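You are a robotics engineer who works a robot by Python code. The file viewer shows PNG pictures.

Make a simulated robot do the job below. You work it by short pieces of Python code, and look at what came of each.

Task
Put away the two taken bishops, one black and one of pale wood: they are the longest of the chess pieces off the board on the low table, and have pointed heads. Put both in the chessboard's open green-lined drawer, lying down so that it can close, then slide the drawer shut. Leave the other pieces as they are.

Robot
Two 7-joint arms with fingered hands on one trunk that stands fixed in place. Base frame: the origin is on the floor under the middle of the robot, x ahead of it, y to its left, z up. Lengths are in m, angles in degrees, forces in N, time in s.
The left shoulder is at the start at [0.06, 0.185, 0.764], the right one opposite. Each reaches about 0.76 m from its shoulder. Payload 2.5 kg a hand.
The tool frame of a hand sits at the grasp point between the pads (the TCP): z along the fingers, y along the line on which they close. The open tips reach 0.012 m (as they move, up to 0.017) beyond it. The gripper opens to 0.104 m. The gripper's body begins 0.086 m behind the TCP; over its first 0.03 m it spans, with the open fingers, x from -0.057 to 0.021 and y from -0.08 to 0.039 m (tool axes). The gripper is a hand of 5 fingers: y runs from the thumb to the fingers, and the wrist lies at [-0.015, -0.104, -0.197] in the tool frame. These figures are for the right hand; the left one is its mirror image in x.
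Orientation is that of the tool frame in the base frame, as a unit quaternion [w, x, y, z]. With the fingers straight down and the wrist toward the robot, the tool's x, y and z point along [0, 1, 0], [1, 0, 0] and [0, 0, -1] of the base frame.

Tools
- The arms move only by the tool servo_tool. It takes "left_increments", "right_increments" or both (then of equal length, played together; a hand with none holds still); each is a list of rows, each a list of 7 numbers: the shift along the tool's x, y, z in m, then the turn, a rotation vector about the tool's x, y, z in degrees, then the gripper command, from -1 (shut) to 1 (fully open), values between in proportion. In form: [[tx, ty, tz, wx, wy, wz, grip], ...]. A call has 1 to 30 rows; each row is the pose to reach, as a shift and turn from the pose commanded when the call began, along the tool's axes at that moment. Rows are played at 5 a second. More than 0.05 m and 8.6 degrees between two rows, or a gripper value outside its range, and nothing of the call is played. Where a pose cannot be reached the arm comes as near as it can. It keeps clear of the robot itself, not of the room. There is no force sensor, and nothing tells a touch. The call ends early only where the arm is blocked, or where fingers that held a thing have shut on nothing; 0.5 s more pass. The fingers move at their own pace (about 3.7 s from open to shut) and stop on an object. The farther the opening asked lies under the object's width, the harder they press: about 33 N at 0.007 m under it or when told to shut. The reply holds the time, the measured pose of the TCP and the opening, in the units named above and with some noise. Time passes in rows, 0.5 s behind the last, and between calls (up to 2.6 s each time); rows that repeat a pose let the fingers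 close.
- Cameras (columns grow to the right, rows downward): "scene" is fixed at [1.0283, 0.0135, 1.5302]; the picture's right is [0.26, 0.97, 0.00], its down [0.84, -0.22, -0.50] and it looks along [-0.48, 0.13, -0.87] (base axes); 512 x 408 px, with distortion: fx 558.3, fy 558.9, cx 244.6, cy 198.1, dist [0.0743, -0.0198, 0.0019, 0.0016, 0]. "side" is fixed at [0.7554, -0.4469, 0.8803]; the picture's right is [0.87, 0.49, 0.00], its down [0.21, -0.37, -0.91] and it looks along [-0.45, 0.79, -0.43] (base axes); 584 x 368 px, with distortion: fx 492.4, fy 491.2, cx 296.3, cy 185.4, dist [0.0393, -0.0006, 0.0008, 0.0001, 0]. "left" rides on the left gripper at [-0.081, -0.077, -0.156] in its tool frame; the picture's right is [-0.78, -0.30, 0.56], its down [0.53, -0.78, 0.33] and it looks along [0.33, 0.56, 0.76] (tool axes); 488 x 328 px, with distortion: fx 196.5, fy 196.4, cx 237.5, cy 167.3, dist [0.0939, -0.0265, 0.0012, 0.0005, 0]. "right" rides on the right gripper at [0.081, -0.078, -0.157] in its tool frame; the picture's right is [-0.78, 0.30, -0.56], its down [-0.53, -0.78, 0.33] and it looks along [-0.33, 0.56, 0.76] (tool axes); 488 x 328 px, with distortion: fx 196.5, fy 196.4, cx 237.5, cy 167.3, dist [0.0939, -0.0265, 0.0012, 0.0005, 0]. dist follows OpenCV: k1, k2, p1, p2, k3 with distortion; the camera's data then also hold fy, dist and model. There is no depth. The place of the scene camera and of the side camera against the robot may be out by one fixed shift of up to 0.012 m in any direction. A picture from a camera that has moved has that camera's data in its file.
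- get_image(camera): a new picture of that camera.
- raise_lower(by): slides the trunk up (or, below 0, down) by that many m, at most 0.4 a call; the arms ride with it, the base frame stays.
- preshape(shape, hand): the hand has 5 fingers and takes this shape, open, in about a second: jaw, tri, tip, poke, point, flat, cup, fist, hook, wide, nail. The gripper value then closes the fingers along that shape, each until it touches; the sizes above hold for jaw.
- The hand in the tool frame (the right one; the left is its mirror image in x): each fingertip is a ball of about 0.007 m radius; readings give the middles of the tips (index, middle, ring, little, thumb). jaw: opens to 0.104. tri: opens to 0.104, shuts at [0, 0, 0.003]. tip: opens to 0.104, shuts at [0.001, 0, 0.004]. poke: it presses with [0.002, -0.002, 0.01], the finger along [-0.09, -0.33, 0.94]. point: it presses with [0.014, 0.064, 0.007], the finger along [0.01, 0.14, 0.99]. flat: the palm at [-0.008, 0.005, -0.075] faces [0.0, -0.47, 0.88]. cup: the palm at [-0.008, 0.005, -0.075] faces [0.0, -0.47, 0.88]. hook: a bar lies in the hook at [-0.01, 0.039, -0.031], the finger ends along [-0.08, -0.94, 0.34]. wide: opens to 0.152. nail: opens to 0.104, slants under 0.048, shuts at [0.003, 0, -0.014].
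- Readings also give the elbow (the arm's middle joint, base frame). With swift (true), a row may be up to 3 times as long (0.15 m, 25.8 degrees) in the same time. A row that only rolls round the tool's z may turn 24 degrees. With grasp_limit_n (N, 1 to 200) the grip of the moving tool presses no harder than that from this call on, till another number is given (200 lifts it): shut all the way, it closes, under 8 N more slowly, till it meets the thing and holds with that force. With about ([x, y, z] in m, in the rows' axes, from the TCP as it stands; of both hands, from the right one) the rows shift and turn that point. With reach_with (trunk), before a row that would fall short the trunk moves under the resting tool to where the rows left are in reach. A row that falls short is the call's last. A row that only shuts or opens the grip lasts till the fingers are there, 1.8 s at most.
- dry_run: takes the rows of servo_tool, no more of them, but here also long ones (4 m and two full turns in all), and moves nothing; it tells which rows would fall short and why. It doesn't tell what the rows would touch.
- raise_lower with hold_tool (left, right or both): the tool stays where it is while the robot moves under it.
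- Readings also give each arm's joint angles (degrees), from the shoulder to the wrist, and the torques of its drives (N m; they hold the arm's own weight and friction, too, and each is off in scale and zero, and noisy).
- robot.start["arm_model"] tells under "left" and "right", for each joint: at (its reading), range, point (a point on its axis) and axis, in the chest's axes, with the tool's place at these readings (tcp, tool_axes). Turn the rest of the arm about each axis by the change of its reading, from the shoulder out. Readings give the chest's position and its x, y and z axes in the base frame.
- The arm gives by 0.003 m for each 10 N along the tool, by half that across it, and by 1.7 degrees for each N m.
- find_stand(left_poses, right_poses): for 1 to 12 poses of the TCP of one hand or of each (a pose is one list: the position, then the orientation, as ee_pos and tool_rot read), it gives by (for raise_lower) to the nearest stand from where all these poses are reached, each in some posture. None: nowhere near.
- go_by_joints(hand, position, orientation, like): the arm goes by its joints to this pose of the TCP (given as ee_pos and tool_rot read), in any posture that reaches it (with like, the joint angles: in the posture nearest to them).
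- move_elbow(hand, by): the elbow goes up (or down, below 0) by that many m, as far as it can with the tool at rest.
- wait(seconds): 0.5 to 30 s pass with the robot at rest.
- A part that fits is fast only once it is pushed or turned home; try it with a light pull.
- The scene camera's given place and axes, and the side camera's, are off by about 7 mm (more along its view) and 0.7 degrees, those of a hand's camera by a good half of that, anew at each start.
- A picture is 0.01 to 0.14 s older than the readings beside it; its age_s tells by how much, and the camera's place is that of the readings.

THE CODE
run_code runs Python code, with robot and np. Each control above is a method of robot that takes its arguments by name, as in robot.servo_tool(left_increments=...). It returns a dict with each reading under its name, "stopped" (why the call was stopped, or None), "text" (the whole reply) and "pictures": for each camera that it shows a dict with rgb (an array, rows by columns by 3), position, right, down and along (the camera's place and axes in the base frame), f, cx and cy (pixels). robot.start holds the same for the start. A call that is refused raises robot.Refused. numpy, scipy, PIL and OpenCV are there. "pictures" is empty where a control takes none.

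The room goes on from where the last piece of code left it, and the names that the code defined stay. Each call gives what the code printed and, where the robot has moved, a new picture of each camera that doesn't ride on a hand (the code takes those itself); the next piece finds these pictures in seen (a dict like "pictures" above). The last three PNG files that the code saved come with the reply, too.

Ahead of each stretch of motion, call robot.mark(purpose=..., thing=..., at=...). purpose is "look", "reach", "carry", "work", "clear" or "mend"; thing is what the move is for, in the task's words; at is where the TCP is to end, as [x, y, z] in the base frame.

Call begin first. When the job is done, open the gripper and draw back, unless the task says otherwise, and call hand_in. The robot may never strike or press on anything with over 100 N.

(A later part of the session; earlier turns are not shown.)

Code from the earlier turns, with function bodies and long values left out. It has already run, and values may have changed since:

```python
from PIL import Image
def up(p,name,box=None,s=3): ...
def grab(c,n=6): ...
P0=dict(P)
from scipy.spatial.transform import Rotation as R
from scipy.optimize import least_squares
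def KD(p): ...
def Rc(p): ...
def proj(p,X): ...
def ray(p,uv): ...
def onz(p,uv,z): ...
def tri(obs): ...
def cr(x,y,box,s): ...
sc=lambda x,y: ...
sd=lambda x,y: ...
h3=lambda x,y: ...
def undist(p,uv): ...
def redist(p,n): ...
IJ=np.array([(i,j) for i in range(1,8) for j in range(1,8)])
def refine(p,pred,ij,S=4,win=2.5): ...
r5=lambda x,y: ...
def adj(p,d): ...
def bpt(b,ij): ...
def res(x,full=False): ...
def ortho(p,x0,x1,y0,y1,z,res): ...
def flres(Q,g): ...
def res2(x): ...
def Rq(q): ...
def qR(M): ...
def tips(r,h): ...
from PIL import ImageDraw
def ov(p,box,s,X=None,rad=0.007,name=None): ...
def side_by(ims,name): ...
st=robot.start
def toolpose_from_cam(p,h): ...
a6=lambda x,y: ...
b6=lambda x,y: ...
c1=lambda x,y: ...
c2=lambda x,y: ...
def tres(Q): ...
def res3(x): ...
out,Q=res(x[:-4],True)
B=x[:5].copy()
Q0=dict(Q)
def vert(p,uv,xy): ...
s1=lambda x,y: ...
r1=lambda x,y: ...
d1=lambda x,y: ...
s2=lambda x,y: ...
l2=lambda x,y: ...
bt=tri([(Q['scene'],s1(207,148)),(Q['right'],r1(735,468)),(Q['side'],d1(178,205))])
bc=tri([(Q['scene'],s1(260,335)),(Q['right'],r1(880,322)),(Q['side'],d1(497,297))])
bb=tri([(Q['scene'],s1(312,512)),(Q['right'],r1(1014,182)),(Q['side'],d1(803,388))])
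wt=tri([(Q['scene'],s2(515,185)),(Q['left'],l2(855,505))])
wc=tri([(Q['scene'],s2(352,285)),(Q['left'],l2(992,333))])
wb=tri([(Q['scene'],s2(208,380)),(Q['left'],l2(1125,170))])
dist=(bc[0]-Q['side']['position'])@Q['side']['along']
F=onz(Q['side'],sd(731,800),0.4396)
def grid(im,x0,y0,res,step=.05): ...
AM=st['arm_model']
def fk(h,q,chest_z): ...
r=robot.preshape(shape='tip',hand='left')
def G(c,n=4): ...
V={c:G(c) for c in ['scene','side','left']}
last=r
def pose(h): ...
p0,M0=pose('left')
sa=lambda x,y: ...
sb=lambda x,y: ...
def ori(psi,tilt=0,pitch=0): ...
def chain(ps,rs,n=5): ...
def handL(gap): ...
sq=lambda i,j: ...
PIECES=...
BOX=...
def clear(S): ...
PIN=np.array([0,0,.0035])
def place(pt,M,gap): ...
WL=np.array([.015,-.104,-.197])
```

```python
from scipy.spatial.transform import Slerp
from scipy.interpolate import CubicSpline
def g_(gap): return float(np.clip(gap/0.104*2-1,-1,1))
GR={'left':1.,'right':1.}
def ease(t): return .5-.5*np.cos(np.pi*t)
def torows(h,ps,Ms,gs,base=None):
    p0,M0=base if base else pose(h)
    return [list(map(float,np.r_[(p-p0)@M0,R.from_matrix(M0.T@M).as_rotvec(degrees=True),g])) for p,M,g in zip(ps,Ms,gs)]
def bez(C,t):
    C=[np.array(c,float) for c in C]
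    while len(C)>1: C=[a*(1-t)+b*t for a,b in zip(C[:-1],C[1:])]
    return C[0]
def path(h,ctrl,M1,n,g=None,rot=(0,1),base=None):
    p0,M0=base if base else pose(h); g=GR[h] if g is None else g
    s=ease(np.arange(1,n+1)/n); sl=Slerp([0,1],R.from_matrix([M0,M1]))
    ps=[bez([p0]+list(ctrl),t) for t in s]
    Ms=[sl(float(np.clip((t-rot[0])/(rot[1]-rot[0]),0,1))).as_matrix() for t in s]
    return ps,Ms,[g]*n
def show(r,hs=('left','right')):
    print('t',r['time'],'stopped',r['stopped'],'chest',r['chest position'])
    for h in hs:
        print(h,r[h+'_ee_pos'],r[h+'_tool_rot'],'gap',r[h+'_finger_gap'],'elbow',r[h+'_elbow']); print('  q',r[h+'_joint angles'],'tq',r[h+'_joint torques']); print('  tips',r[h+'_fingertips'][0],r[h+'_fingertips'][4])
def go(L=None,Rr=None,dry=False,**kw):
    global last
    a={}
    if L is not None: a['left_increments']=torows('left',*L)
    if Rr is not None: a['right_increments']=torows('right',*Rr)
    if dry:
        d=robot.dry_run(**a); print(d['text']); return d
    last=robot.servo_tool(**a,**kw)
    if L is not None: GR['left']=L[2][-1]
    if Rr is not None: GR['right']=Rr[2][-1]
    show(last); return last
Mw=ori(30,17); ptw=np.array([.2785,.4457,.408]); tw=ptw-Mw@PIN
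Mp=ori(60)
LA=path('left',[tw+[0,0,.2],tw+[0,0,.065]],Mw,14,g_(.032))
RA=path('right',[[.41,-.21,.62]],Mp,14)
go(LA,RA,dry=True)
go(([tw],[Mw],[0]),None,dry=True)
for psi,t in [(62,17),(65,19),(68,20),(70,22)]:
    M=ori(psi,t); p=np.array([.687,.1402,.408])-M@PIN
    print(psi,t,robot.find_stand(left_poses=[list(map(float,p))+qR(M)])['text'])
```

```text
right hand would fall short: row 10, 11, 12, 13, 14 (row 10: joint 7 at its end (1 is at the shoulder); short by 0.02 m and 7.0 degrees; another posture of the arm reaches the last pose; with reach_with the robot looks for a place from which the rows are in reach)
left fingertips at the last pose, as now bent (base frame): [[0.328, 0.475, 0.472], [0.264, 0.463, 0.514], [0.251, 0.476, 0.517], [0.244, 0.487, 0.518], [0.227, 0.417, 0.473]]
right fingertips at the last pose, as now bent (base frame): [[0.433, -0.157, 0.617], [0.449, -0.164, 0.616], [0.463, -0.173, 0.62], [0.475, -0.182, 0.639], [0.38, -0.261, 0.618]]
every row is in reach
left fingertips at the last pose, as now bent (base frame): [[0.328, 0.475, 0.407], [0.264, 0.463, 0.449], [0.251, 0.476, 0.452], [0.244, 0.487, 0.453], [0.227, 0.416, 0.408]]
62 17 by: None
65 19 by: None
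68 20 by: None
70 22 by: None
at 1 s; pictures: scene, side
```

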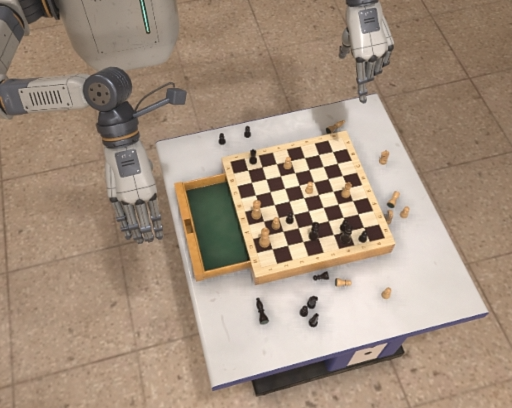

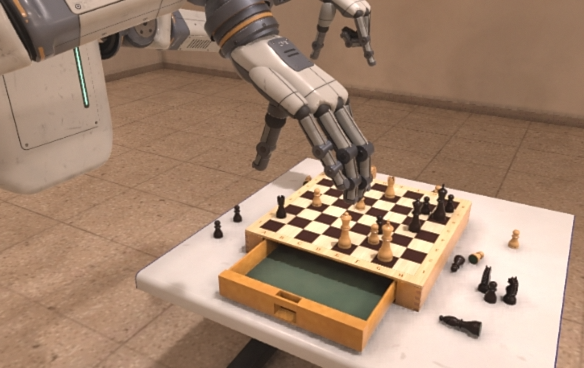

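```python
def ik(h,p,M,q0,cz,ez=None):
    rg=np.array(AM[h]['range'])
    def f(q):
        a,b,pp=fk(h,q,cz)
        return np.r_[(a-p)*1000,R.from_matrix(b@M.T).as_rotvec()*200,(q-q0)*.003,0 if ez is None else (pp[3,2]-ez)*20]
    s=least_squares(f,np.clip(q0,rg[:,0]+.1,rg[:,1]-.1),bounds=(rg[:,0],rg[:,1]))
    return s.x,np.linalg.norm(s.fun[:6]),fk(h,s.x,cz)[2]
qL=np.array(last['left_joint angles']); qRt=np.array(last['right_joint angles'])
for psi,t,pi in [(62,17,0),(65,19,0),(70,22,0),(60,22,0),(60,26,0),(60,30,0),(50,20,0),(50,25,0),(-60,-25,0),(-60,-32,0),(-70,-40,0),(-90,-50,0)]:
    M=ori(psi,t,pi); p=np.array([.687,.1402,.408])-M@PIN
    q,e,pp=ik('left',p,M,np.array([80,10,70,30,90,-50,0.]),.62,.62)
    d=robot.dry_run(left_increments=torows('left',[p+[0,0,.15]],[M],[0]))['text'].split('\n')[0]
    print(psi,t,pi,np.linalg.norm(p+M@WL-[.06,.185,.614]).round(4),q.round(),round(e,2),robot.find_stand(left_poses=[list(map(float,p))+qR(M)])['text'],d)
```

```text
62 17 0 0.5242 [ 80. -23.  59.  28. -89. -64.  72.] 0.08 by: None every row is in reach
65 19 0 0.5222 [  90.    3. -102.   30.   60.  -72.  107.] 0.0 by: None every row is in reach
70 22 0 0.5206 [ 75. -23.  41.  32. -76. -68.  82.] 0.08 by: None every row is in reach
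60 22 0 0.5067 [  90.   11. -100.   44.   56.  -69.  110.] 0.0 by: None every row is in reach
60 26 0 0.4955 [  90.   15. -101.   51.   54.  -67.  117.] 0.0 by: -0.1 every row is in reach
60 30 0 0.4849 [  90.   18. -103.   57.   51.  -65.  123.] 0.0 by: -0.1 every row is in reach
50 20 0 0.5024 [ 90.  14. -99.  47.  58. -64. 100.] 0.0 by: None every row is in reach
50 25 0 0.4896 [  90.   19. -100.   54.   55.  -61.  107.] 0.0 by: -0.1 every row is in reach
-60 -25 0 0.5138 [ 91. -17. 101.  38. 119.  60.  78.] 0.0 by: None every row is in reach
-60 -32 0 0.4948 [ 97. -23. 117.  51. 115.  51.  63.] 0.03 by: -0.1 every row is in reach
-70 -40 0 0.4832 [ 99. -23. 122.  58. 124.  54.  39.] 0.03 by: -0.1 every row is in reach
-90 -50 0 0.4911 [ 82.   7.  74.   2. 164.  61.  42.] 29.11 by: -0.1 every row is in reach
at 1 s; pictures: scene, side
```

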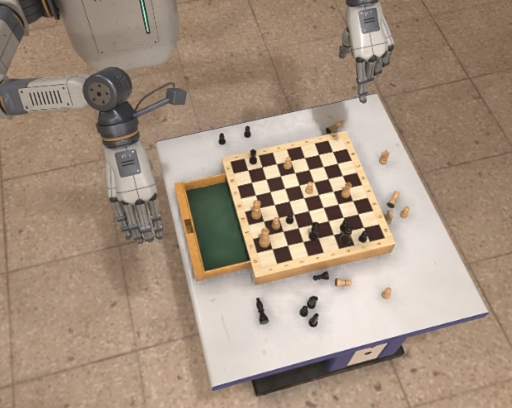

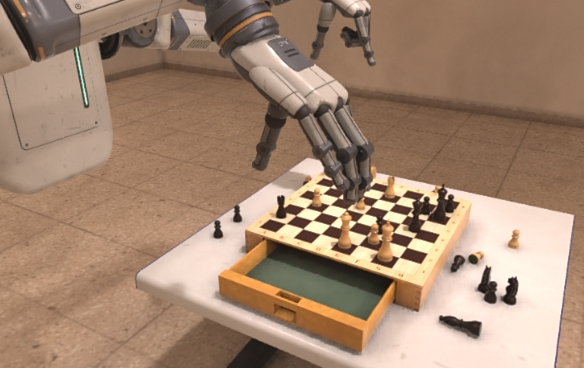

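```python
for psi in (20,30,40,50):
    M=ori(psi)
    ps=[np.array(v) for v in ([.40,-.21,.62],[.39,-.04,.425],[.39,.10,.425])]
    d=robot.dry_run(right_increments=torows('right',ps,[M]*3,[1]*3))['text'].split('\n')[0]
    print(psi,d); q=qRt
    for p in ps:
        q,e,pp=ik('right',p,M,q,.764); print('   ',q.round(),round(e,2),pp[3])
# left: whole sequence
seq=[(tw,Mw),(tw+[0,0,.17],Mw),(np.array([.44,.094,.58]),ori(80,17)),(np.array([.44,.094,.42]),ori(80,17)),(np.array([.44,.094,.56]),ori(80,17)),(np.array([.686,.14,.555]),ori(66,20))]
print(robot.dry_run(left_increments=torows('left',[s[0] for s in seq],[s[1] for s in seq],[0]*len(seq)))['text'])
q=qL
for p,M in seq:
    q,e,pp=ik('left',p,M,q,.764); print('   ',q.round(),round(e,2),pp[3])
```

```text
20 every row is in reach
    [  90.   79.  -77.  129. -101.   68. -147.] 0.0 [ 0.131  -0.4462  0.769 ]
    [  59.   40.  -90.  122. -155.   71. -110.] 0.0 [ 0.2471 -0.3442  0.6503]
    [  59.   10.  -90.  103. -157.   81. -105.] 0.0 [ 0.2907 -0.2105  0.6248]
30 every row is in reach
    [  89.   80.  -77.  126.  -94.   65. -162.] 0.0 [ 0.1273 -0.4472  0.7678]
    [  56.   43.  -86.  121. -151.   63. -124.] 0.0 [ 0.2361 -0.3548  0.6482]
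    [  57.   13.  -87.  103. -155.   74. -117.] 0.0 [ 0.2854 -0.2251  0.6196]
40 right hand would fall short: row 1 (row 1: joint 7 at its end (1 is at the shoulder); short by 0.009 m and 2.0 degrees; another posture of the arm reaches the last pose; with reach_with the robot looks for a place from which the rows are in reach)
    [  77.   78.  -63.  124.  -90.   67. -172.] 9.24 [ 0.1342 -0.4452  0.7564]
    [  49.   44.  -75.  119. -144.   59. -143.] 0.0 [ 0.2188 -0.359   0.6306]
    [  51.   15.  -79.  103. -152.   70. -135.] 0.0 [ 0.2695 -0.2336  0.5996]
50 right hand would fall short: row 1, 2 (row 1: joint 7 at its end (1 is at the shoulder); short by 0.039 m and 9.0 degrees; another posture of the arm reaches the last pose; with reach_with the robot looks for a place from which the rows are in reach)
    [  94.   76.  -81.  125.  -90.   65. -172.] 36.83 [ 0.142  -0.4428  0.773 ]
    [  62.   46.  -89.  116. -134.   48. -151.] 0.0 [ 0.2366 -0.3669  0.669 ]
    [  61.   17.  -88.  102. -142.   59. -139.] 0.0 [ 0.2914 -0.2464  0.6377]
left hand would fall short: row 3, 4, 5 (row 3: joint 4 at its end (1 is at the shoulder); short by 0.287 m and 37.0 degrees; another posture of the arm reaches the last pose; with reach_with the robot looks for a place from which the rows are in reach)
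left fingertips at the last pose, as now bent (base frame): [[0.71, 0.192, 0.551], [0.662, 0.145, 0.591], [0.645, 0.149, 0.593], [0.632, 0.153, 0.594], [0.662, 0.085, 0.552]]
    [-31.  23.  52. 111.  56. -67.   0.] 0.0 [-0.0538  0.303   0.5486]
    [-30.  41.  72. 123.  69. -93.  20.] 0.0 [-0.0303  0.3774  0.5963]
    [  98.   20.  -99.  108.   72. -115.  169.] 0.0 [0.3178 0.26   0.7986]
    [  75.   17. -107.   98.   49. -105.  172.] 0.0 [0.3133 0.2467 0.691 ]
    [  94.   20.  -99.  108.   68. -115.  170.] 0.0 [0.3196 0.2599 0.7808]
    [  90.    3. -103.   31.   61.  -71.  110.] 0.0 [0.3307 0.1804 0.7613]
at 1 s; pictures: scene, side
```

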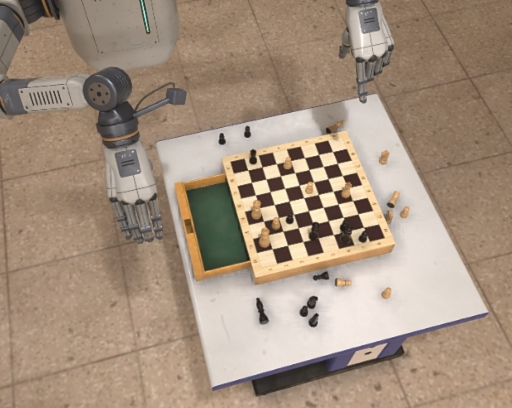

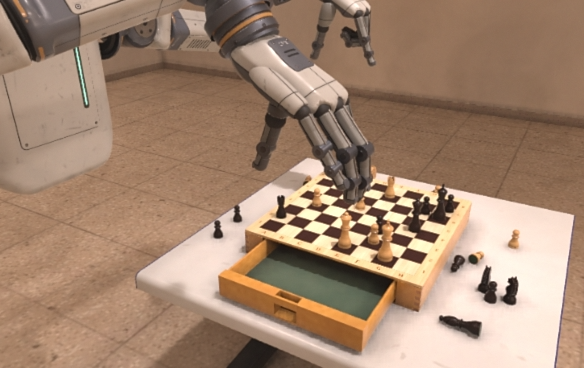

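```python
PROF=[(.002,.0098),(.008,.0095),(.016,.0062),(.022,.0045),(.0256,.0065),(.030,.005),(.038,.0067),(.046,.005),(.0525,.0037)]
def bish(base,tip):
    a=(tip-base)/np.linalg.norm(tip-base); return np.array([np.r_[base+a*max(s,.007),r_] for s,r_ in PROF])
SW=bish(wb[0],wt[0]); SB=bish(bb[0],bt[0])
def moved(S,pt0,Ma,pt1,Mb):
    S=S.copy(); S[:,:3]=(S[:,:3]-pt0)@Ma@Mb.T+pt1; return S
Mb=ori(65,19); ptb=np.array([.687,.1402,.408])
for psi in (-90,-75,-60,-45,-30,-15,0,15,30,45,60):
    M=ori(psi,17)
    best=max((clear(np.vstack([place([.44,y_,.416],M,.022),moved(SW,ptw,Mw,[.44,y_,.416],M)])).min(),y_) for y_ in np.arange(.06,.12,.001))
    y_=best[1]
    seq=[(tw,Mw),(tw+[0,0,.08],Mw),(np.array([.38,.33,.56]),ori((30+psi)/2-10,17)),(np.array([.44,y_,.54]),M),(np.array([.44,y_,.42]),M),(np.array([.44,y_,.54]),M),(np.array([.686,.14,.555]),Mb)]
    print(psi,np.round(best,4),robot.dry_run(left_increments=torows('left',[s[0] for s in seq],[s[1] for s in seq],[0]*len(seq)))['text'].split('\n')[0])
```

```text
-90 [-0.0042  0.088 ] every row is in reach
-75 [-0.0068  0.08  ] every row is in reach
-60 [-0.0045  0.078 ] every row is in reach
-45 [0.0014 0.079 ] every row is in reach
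-30 [0.0103 0.081 ] every row is in reach
-15 [0.0069 0.079 ] every row is in reach
0 [0.0034 0.077 ] every row is in reach
15 [0.0022 0.075 ] every row is in reach
30 [0.0031 0.075 ] every row is in reach
45 [0.0053 0.078 ] every row is in reach
60 [0.0068 0.085 ] every row is in reach
at 1 s; pictures: scene, side
```

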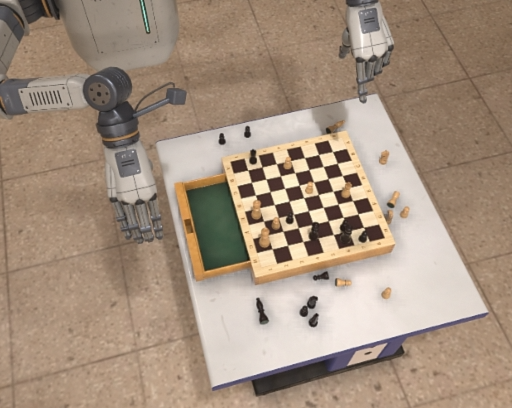

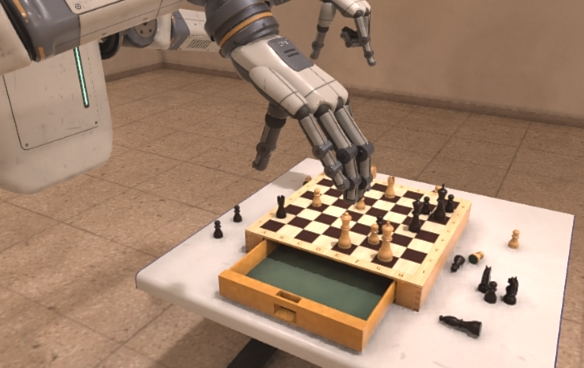

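```python
Mp=ori(27)
LA=path('left',[tw+[0,0,.2],tw+[0,0,.06]],Mw,15,g_(.032))
RA=path('right',[[.41,-.22,.60]],Mp,15)
d=go(LA,RA,dry=True)
assert 'every row' in d['text']
robot.mark(purpose='reach',thing='pale wood bishop',at=list(map(float,tw)))
go(LA,RA)
V={c:G(c) for c in ['scene','side','left']}
T_=tips(last,'left')
side_by([ov(V['side'],(240,80,360,200),7,T_[[0,4]]),ov(V['scene'],(290,30,410,150),7,T_[[0,4]])],'a.png')
ov(V['left'],(130,80,370,280),6,np.vstack([T_[[0,4]],wt[0],wc[0],wb[0]]),name='b.png')
```

```text
every row is in reach
left fingertips at the last pose, as now bent (base frame): [[0.328, 0.475, 0.467], [0.264, 0.463, 0.509], [0.251, 0.476, 0.512], [0.244, 0.487, 0.513], [0.227, 0.417, 0.468]]
right fingertips at the last pose, as now bent (base frame): [[0.459, -0.188, 0.597], [0.467, -0.203, 0.596], [0.475, -0.218, 0.6], [0.48, -0.232, 0.619], [0.357, -0.247, 0.598]]
t 4.5 stopped None chest [-0.0004, -0.0009, 0.7637]
left [0.2781, 0.4461, 0.4693] [0.126, 0.496, 0.856, -0.075] gap 0.0327 elbow [-0.0315, 0.311, 0.5384]
  q [-24.7, 23.9, 60.0, 117.9, 55.9, -82.7, 3.2] tq [-0.2, 6.04, 2.49, 3.65, 0.34, 0.66, -0.06]
  tips [0.0003, 0.0231, 0.0035] [-0.0001, -0.0246, 0.0033]
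right [0.4088, -0.2199, 0.599] [0.002, 0.521, 0.854, -0.002] gap 0.1036 elbow [0.126, -0.447, 0.7581]
  q [81.0, 79.8, -72.3, 124.6, -98.3, 63.0, -160.3] tq [5.78, 1.02, 5.06, -0.73, -0.12, -0.74, -0.11]
  tips [0.0058, 0.0583, 0.0026] [-0.0002, -0.0595, 0.0019]
at 4 s; pictures: scene, side, a.png, b.png
```

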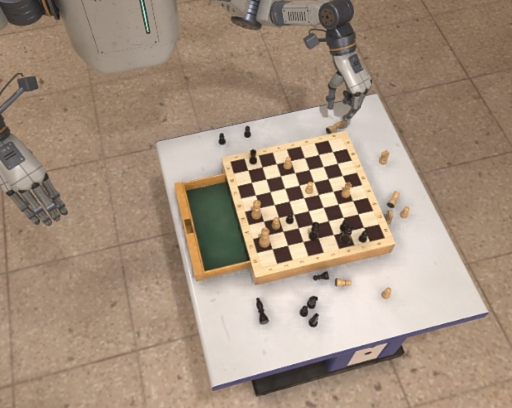

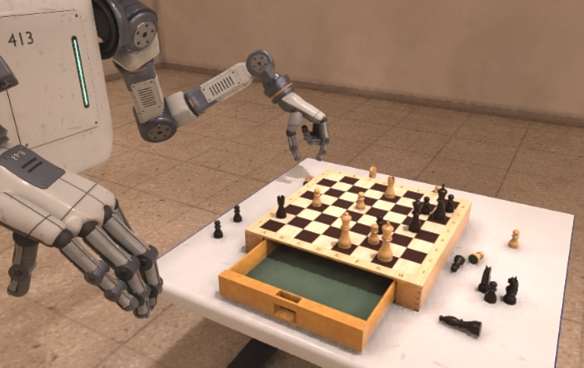

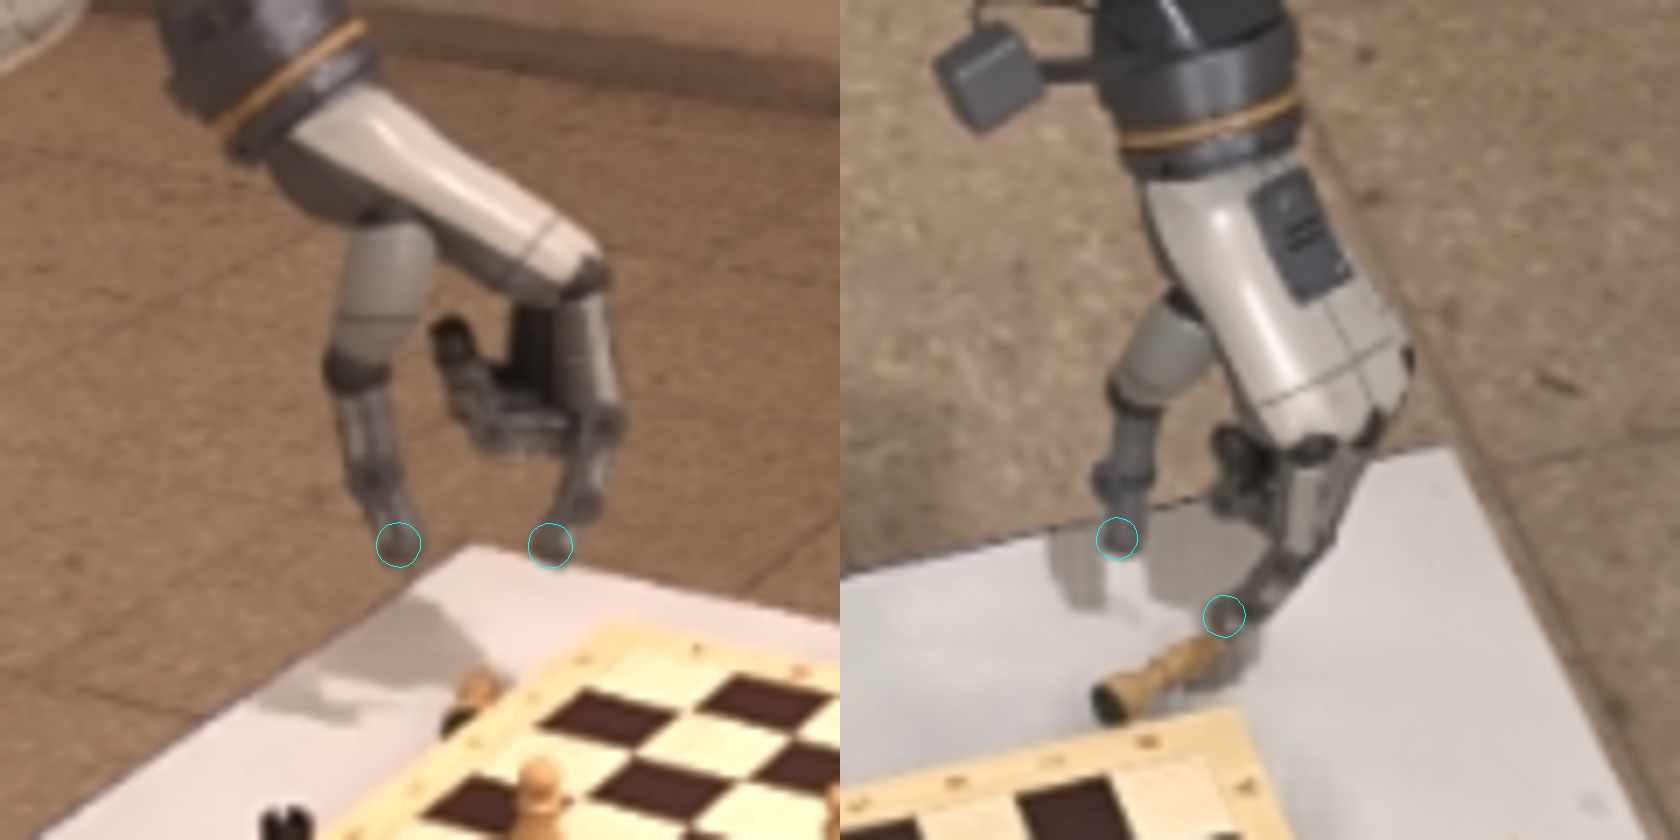

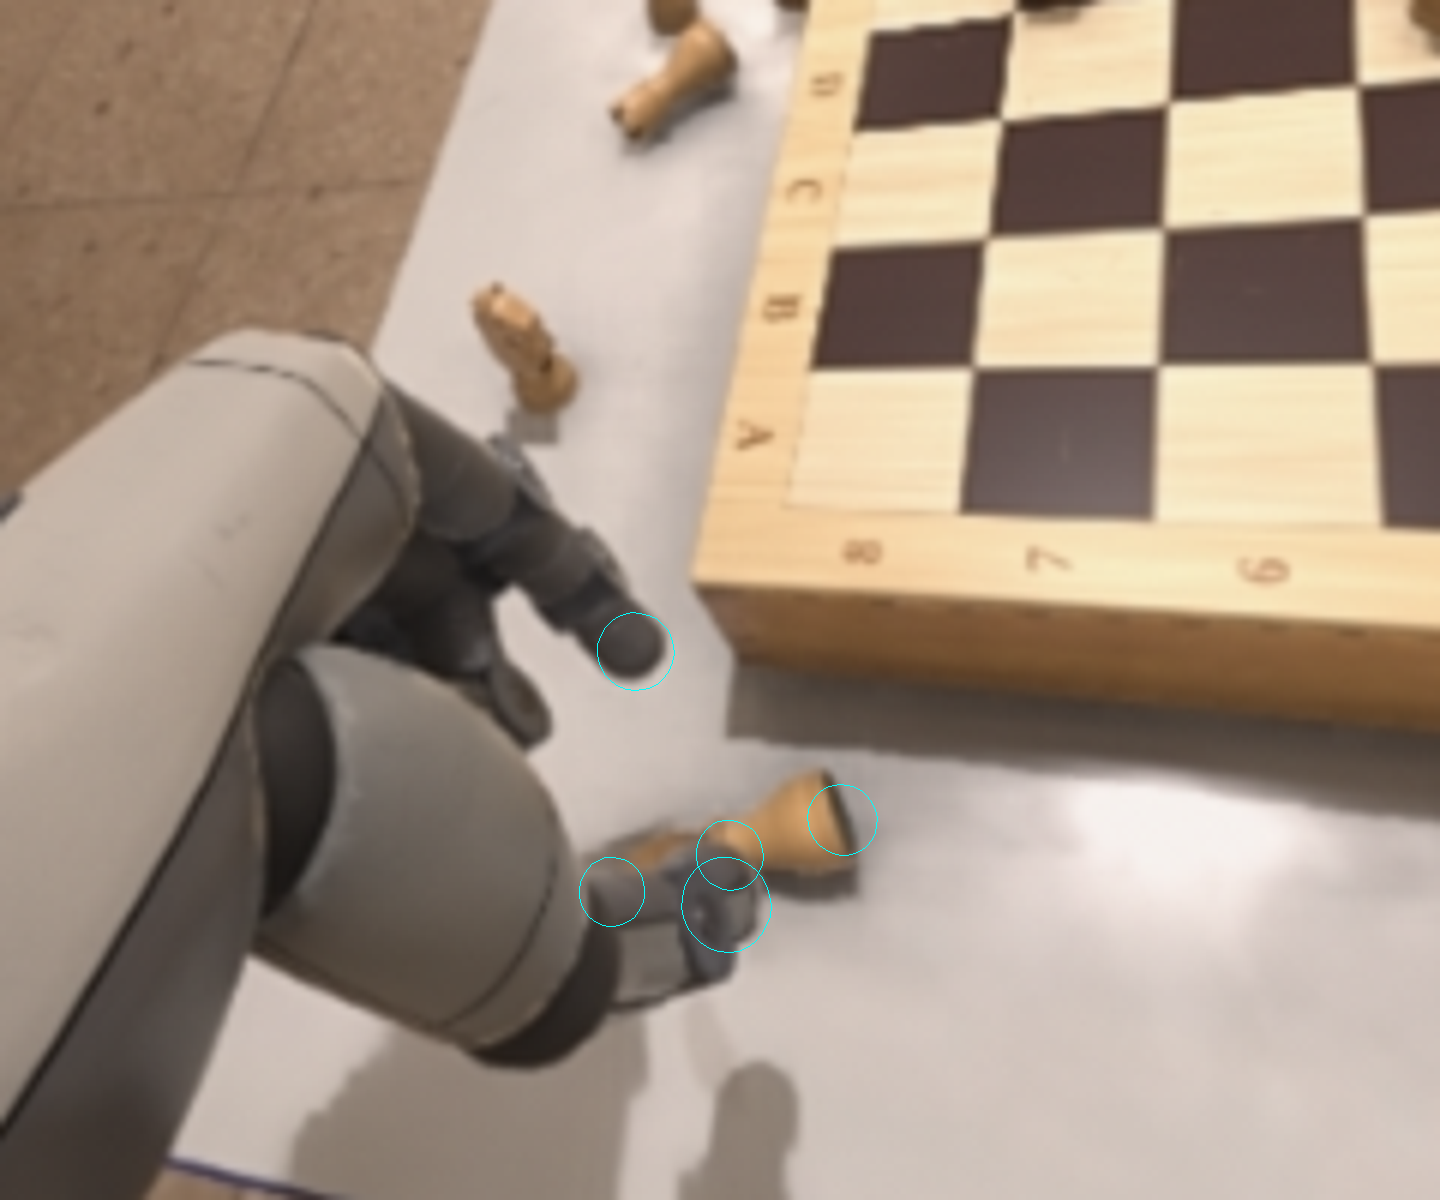

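```python
p0,M0=pose('left')
sa=lambda x,y:cr(x,y,(240,80),7); sb=lambda x,y:cr(x-840,y,(290,30),7); lc=lambda x,y:cr(x,y,(130,80),6)
for n,a,b in [('iMCP',(582,278),(1315,447)),('iPIP',(600,422),(1297,562)),('iDIP',(582,505),(1257,602)),('tip',(551,549),(1224,620)),('tIP',(372,480),(1121,485)),('tMCP',(357,368),(1135,392)),('ttip',(399,547),(1118,541)),('mDIP',(492,437),(1236,497))]:
    X,e=tri([(V['side'],sa(*a)),(V['scene'],sb(*b))]); print(n,(X-p0)@M0,e)
def boardfit(p):
    ob=refine(p,proj(p,bpt(B,IJ)),IJ)
    f=lambda b:(proj(p,bpt(np.r_[b,B[4]],list(ob.keys())))-np.array(list(ob.values()))).ravel()
    s=least_squares(f,B[:4],x_scale=.01); return len(ob),s.x-B[:4],np.abs(s.fun).max()
print(boardfit(V['left']))
C=onz(V['left'],lc(691,580),B[2]); print('corner',C,vert(V['left'],lc(735,657),C))
print(tri([(V['left'],lc(691,580)),(Q0['left'],cr(565,803,(220,150),7)),(V['scene'],sb(1240,705))]))
print('base',tri([(V['left'],lc(842,815)),(Q0['left'],l2(1125,170)),(Q0['scene'],s2(208,380))]))
ims=[]
for z in (.398,.401,.404):
    ims.append(Image.fromarray(np.vstack([np.array(grid(ortho(V[c],.19,.33,.42,.54,z,.0004),.19,.42,.0004,.02)) for c in ['scene','left','side']])))
side_by(ims,'a.png')
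```

```text
iMCP [-0.0101  0.0321 -0.0798] [array([0.2, 0.1]), array([-0.1, -0.2])]
iPIP [-0.0027  0.0393 -0.0347] [array([0.5, 0.3]), array([-0.2, -0.5])]
iDIP [-0.0005  0.0327 -0.0095] [array([-0.2, -0.1]), array([0.1, 0.2])]
tip [0.0004 0.0237 0.0048] [array([0.1, 0. ]), array([-0. , -0.1])]
tIP [ 0.0004 -0.0318 -0.0162] [array([0.5, 0.3]), array([-0.2, -0.5])]
tMCP [-0.003  -0.0374 -0.0519] [array([0.1, 0. ]), array([-0. , -0.1])]
ttip [ 0.0006 -0.0241  0.0043] [array([0.1, 0.1]), array([-0. , -0.1])]
mDIP [ 0.0123  0.005  -0.0299] [array([-0.1, -0. ]), array([0. , 0.1])]
(32, array([ 0.0009,  0.0005, -0.    , -0.0005]), np.float64(0.3451126452598601))
corner [0.3222 0.456  0.4465] [0.3217 0.4566 0.4063]
(array([0.3217, 0.4563, 0.4458]), [array([-0.1,  0.6]), array([-0.8, -0.5]), array([-0.5, -0. ])])
base (array([0.2869, 0.427 , 0.4108]), [array([0. , 0.2]), array([-0.2, -0.2]), array([-0.1, -0. ])])
at 4 s; pictures: a.png
```

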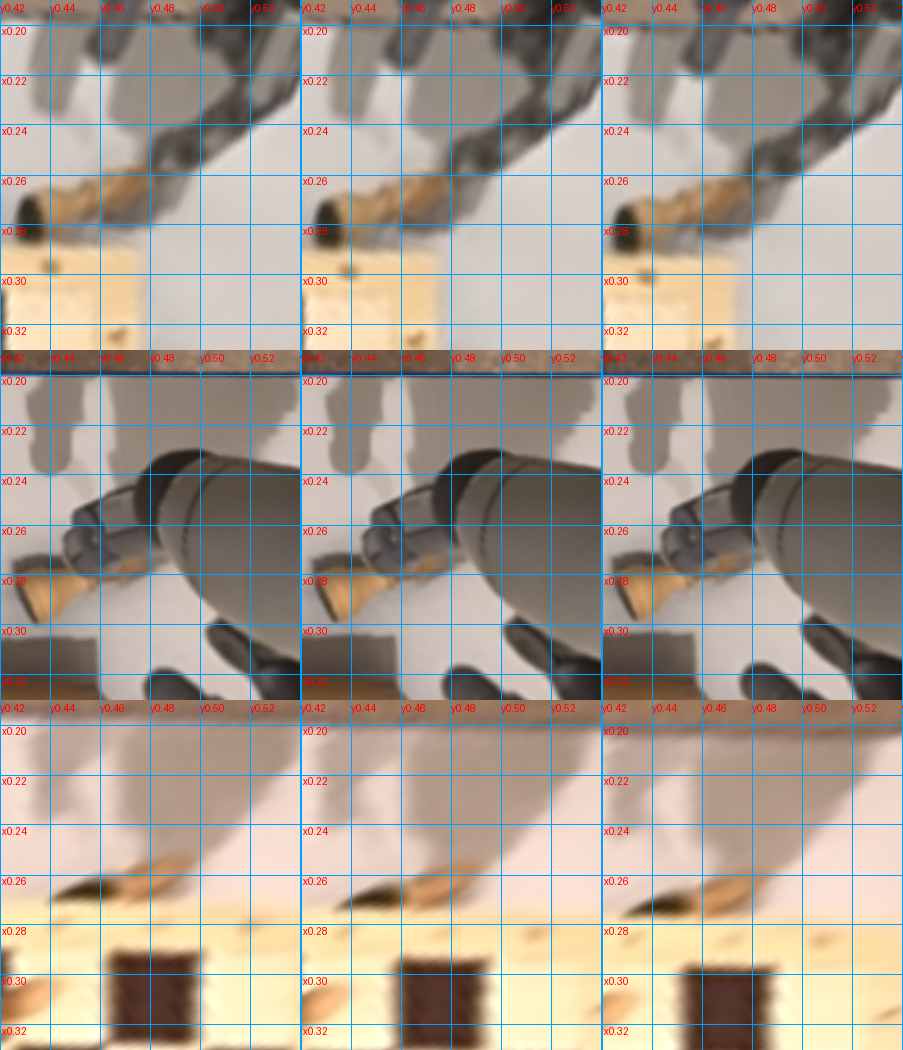

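```python
def cat(*ps): return tuple(sum((list(p[i]) for p in ps),[]) for i in range(3))
ptw=np.array([.2790,.4457,.4082]); tw=ptw-Mw@PIN
robot.mark(purpose='reach',thing='pale wood bishop',at=list(map(float,tw)))
LA=cat(path('left',[tw],Mw,7),([tw,tw],[Mw,Mw],[GR['left'],-1]))
go(LA,grasp_limit_n=6)
V={c:G(c) for c in ['scene','side','left']}
T_=tips(last,'left'); print(T_[[0,4]])
side_by([ov(V['side'],(260,120,350,210),8),ov(V['scene'],(295,65,385,155),8)],'a.png')
ov(V['left'],(170,130,330,270),8,name='b.png')
```

```text
t 8.0 stopped None chest [-0.0004, -0.0009, 0.7637]
left [0.2793, 0.4458, 0.4125] [0.13, 0.493, 0.857, -0.074] gap 0.0081 elbow [-0.0344, 0.2872, 0.5308]
  q [-24.7, 18.4, 55.6, 111.3, 53.0, -73.3, -4.0] tq [0.05, 5.29, 2.31, 3.82, 0.44, 0.66, -0.06]
  tips [-0.0018, 0.01, 0.0038] [0.0008, -0.0121, 0.0027]
right [0.4087, -0.2201, 0.5989] [0.002, 0.521, 0.854, -0.002] gap 0.1036 elbow [0.126, -0.447, 0.7581]
  q [81.0, 79.8, -72.3, 124.6, -98.4, 63.0, -160.3] tq [6.34, 0.46, 5.04, -0.79, -0.19, -0.67, -0.06]
  tips [0.0058, 0.0583, 0.0026] [-0.0002, -0.0595, 0.0019]
[[0.2894 0.4484 0.4094]
 [0.2689 0.4397 0.4097]]
at 8 s; pictures: scene, side, a.png, b.png
```

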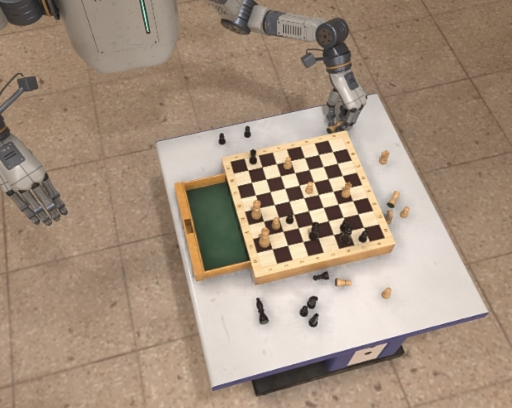

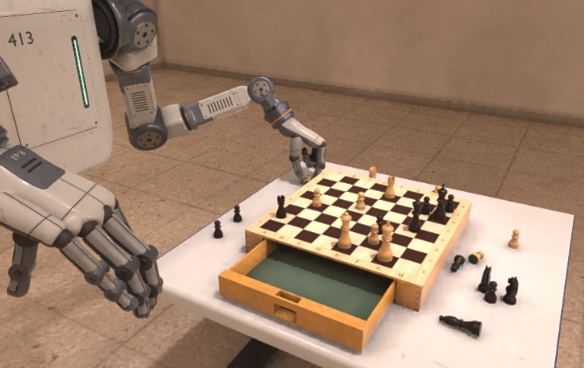

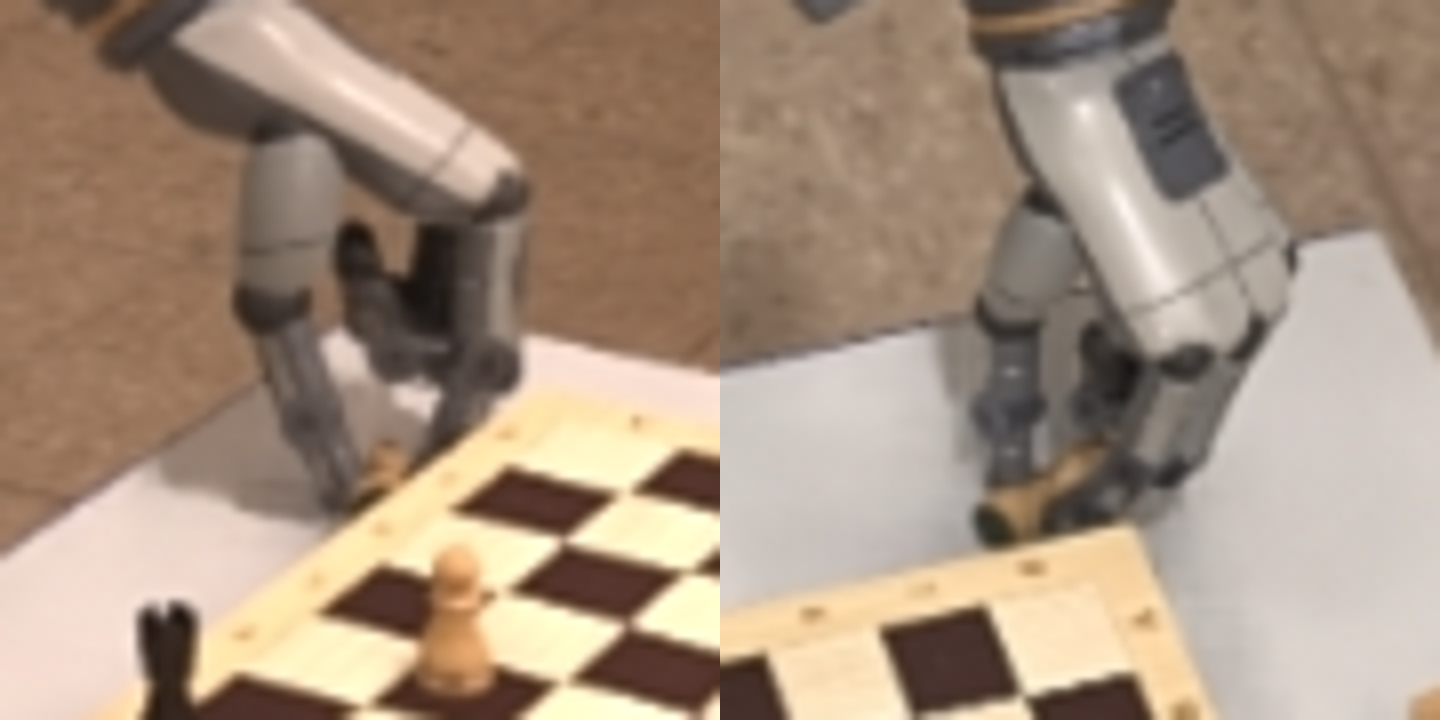

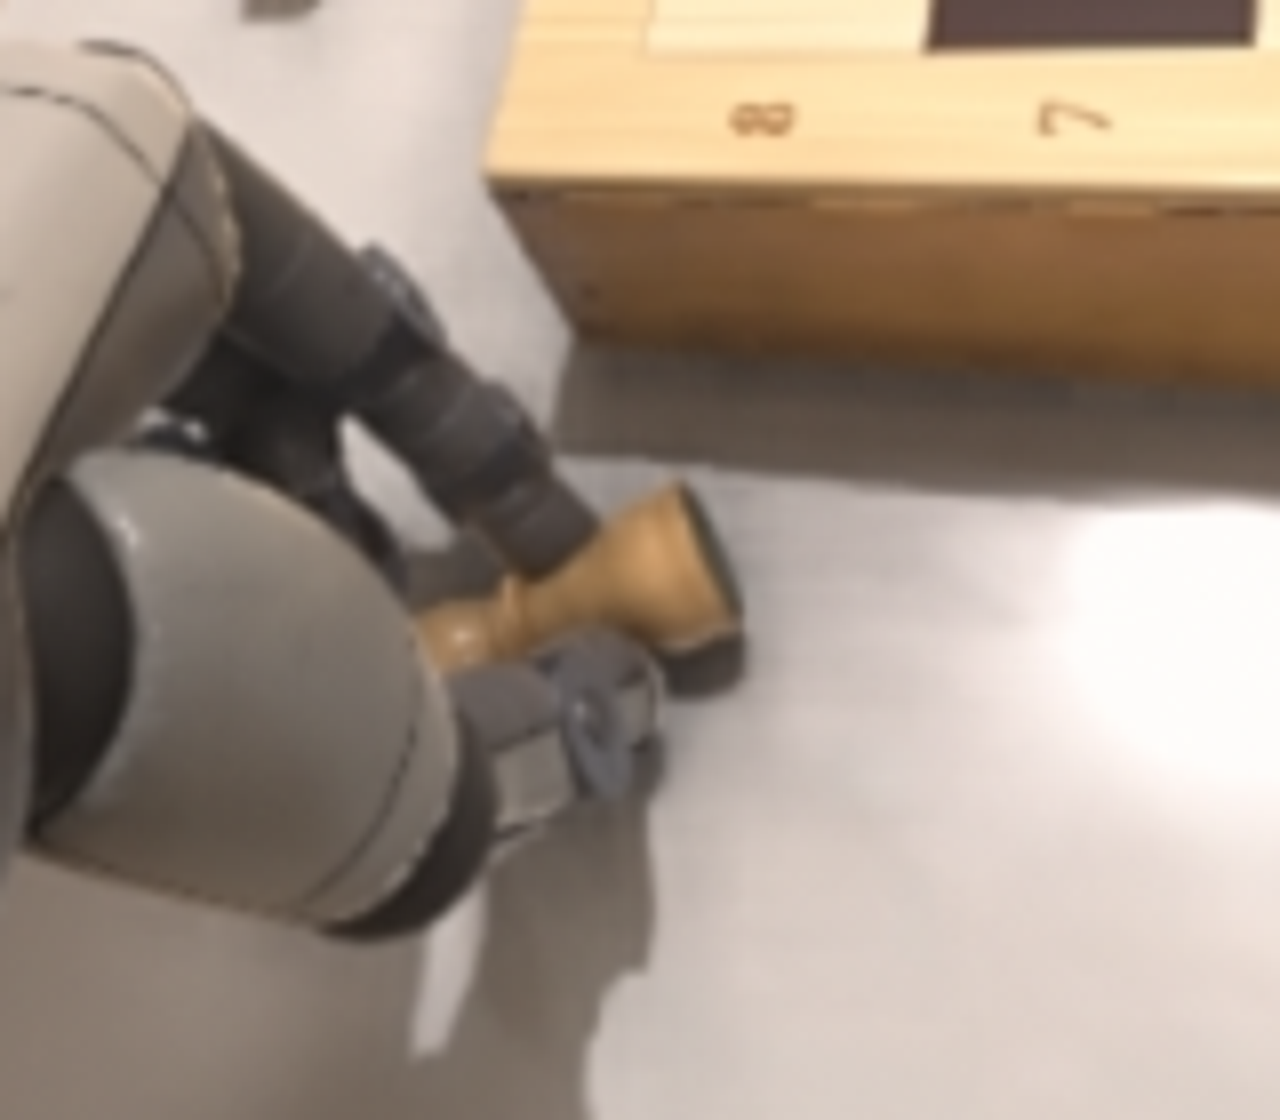

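```python
def handL(gap):
    y=gap/2+.007
    o=chain([(-.011,.032,-.08),(-.004,.030+.38*y,-.035),(-.001,y+.01,-.009),(0,y,.004)],[.011,.01,.009,.007])
    o+=chain([(-.005,-.035,-.1),(-.003,-.029-.35*y,-.052),(0,-y-.008,-.016),(0,-y,.003)],[.016,.012,.01,.007])
    o+=chain([(.011,.035,-.079),(.011,.032,-.025),(.011,.004,-.026),(.0096,-.004,-.043)],[.011,.01,.009,.007])
    o+=chain([(.03,.025,-.079),(.028,.026,-.031),(.026,0,-.033),(.0245,-.008,-.05)],[.011,.01,.009,.007])
    o+=chain([(.048,.016,-.08),(.043,.02,-.04),(.039,-.001,-.04),(.0367,-.009,-.056)],[.01,.009,.008,.007])
    o+=chain([(.044,.012,-.085),(.04,-.035,-.12)],[.014,.018])
    o+=chain([(.015,-.05,-.13),(.015,-.104,-.197)],[.04,.048])
    o+=chain([(-.081,-.077,-.156),(-.03,-.085,-.17)],[.028,.012])
    return np.array(o)
def pathclear(PA,gap,held=None):
    o=[]
    for p,M in zip(PA[0],PA[1]):
        pt=p+M@PIN; S=place(pt,M,gap)
        if held: S=np.vstack([S,moved(held[0],held[1],held[2],pt,M)])
        c=clear(S); o.append((c[:4].min(),c[4]))
    return np.round(np.array(o).T*1000).astype(int)
def path2(h,ctrl,M1,n,g=None,rot=(0,1),base=None):
    # eased in arc length
    p0,M0=base if base else pose(h); g=GR[h] if g is None else g
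    tt=np.linspace(0,1,300); C=np.array([bez([p0]+list(ctrl),t) for t in tt]); L=np.r_[0,np.cumsum(np.linalg.norm(np.diff(C,axis=0),axis=1))]
    s=ease(np.arange(1,n+1)/n); sl=Slerp([0,1],R.from_matrix([M0,M1]))
    ps=[bez([p0]+list(ctrl),np.interp(t*L[-1],L,tt)) for t in s]
    Ms=[sl(float(np.clip((t-rot[0])/(rot[1]-rot[0]),0,1))).as_matrix() for t in s]
    return ps,Ms,[g]*n
Md=ori(-27,17); ptd=np.array([.425,.081,.417]); td=ptd-Md@PIN
LA=path2('left',[[.275,.448,.56],[.27,.45,.59],[.42,.08,.60],td+[0,0,.15],td+[0,0,.055]],Md,22,rot=(.12,.9))
print(pathclear(LA,.009,(SW,ptw,Mw)))
d=go(LA,dry=True)
assert 'every row' in d['text'] and pathclear(LA,.009,(SW,ptw,Mw)).min()>5
robot.mark(purpose='carry',thing='pale wood bishop',at=list(map(float,td)))
go(LA)
V={c:G(c) for c in ['scene','side','left']}
ov(V['side'],(200,110,420,330),6,name='a.png')
ov(V['left'],(100,30,488,328),4,name='b.png')
ov(V['scene'],(150,90,300,290),6,name='c.png')
```

```text
[[  8   9  12  20  35  55  77  93 104 112 117 119 118 115 109 100  88  71
   53  39  32  29]
 [ 91  91  94  98 107 122 137 120 102  89  79  70  70  74  71  61  52  46
   40  34  30  29]]
every row is in reach
left fingertips at the last pose, as now bent (base frame): [[0.432, 0.076, 0.471], [0.432, 0.105, 0.521], [0.436, 0.123, 0.524], [0.441, 0.134, 0.527], [0.413, 0.088, 0.472]]
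t 12.7 stopped None chest [-0.0004, -0.0009, 0.7634]
left [0.425, 0.083, 0.4746] [0.076, 0.843, 0.517, -0.125] gap 0.0082 elbow [0.17, 0.334, 0.5646]
  q [23.5, 35.7, -26.7, 114.3, 52.2, -74.7, 18.2] tq [6.09, 1.74, 3.08, 3.12, 0.13, 0.83, -0.09]
  tips [-0.0018, 0.01, 0.0038] [-0.0011, -0.0121, 0.0029]
right [0.4087, -0.2201, 0.5989] [0.002, 0.522, 0.853, -0.002] gap 0.1036 elbow [0.126, -0.447, 0.7581]
  q [81.0, 79.8, -72.3, 124.6, -98.4, 63.0, -160.3] tq [6.3, 0.45, 4.92, -0.83, -0.19, -0.66, -0.06]
  tips [0.0058, 0.0583, 0.0026] [-0.0002, -0.0595, 0.0019]
at 13 s; pictures: scene, side, a.png, b.png, c.png
```

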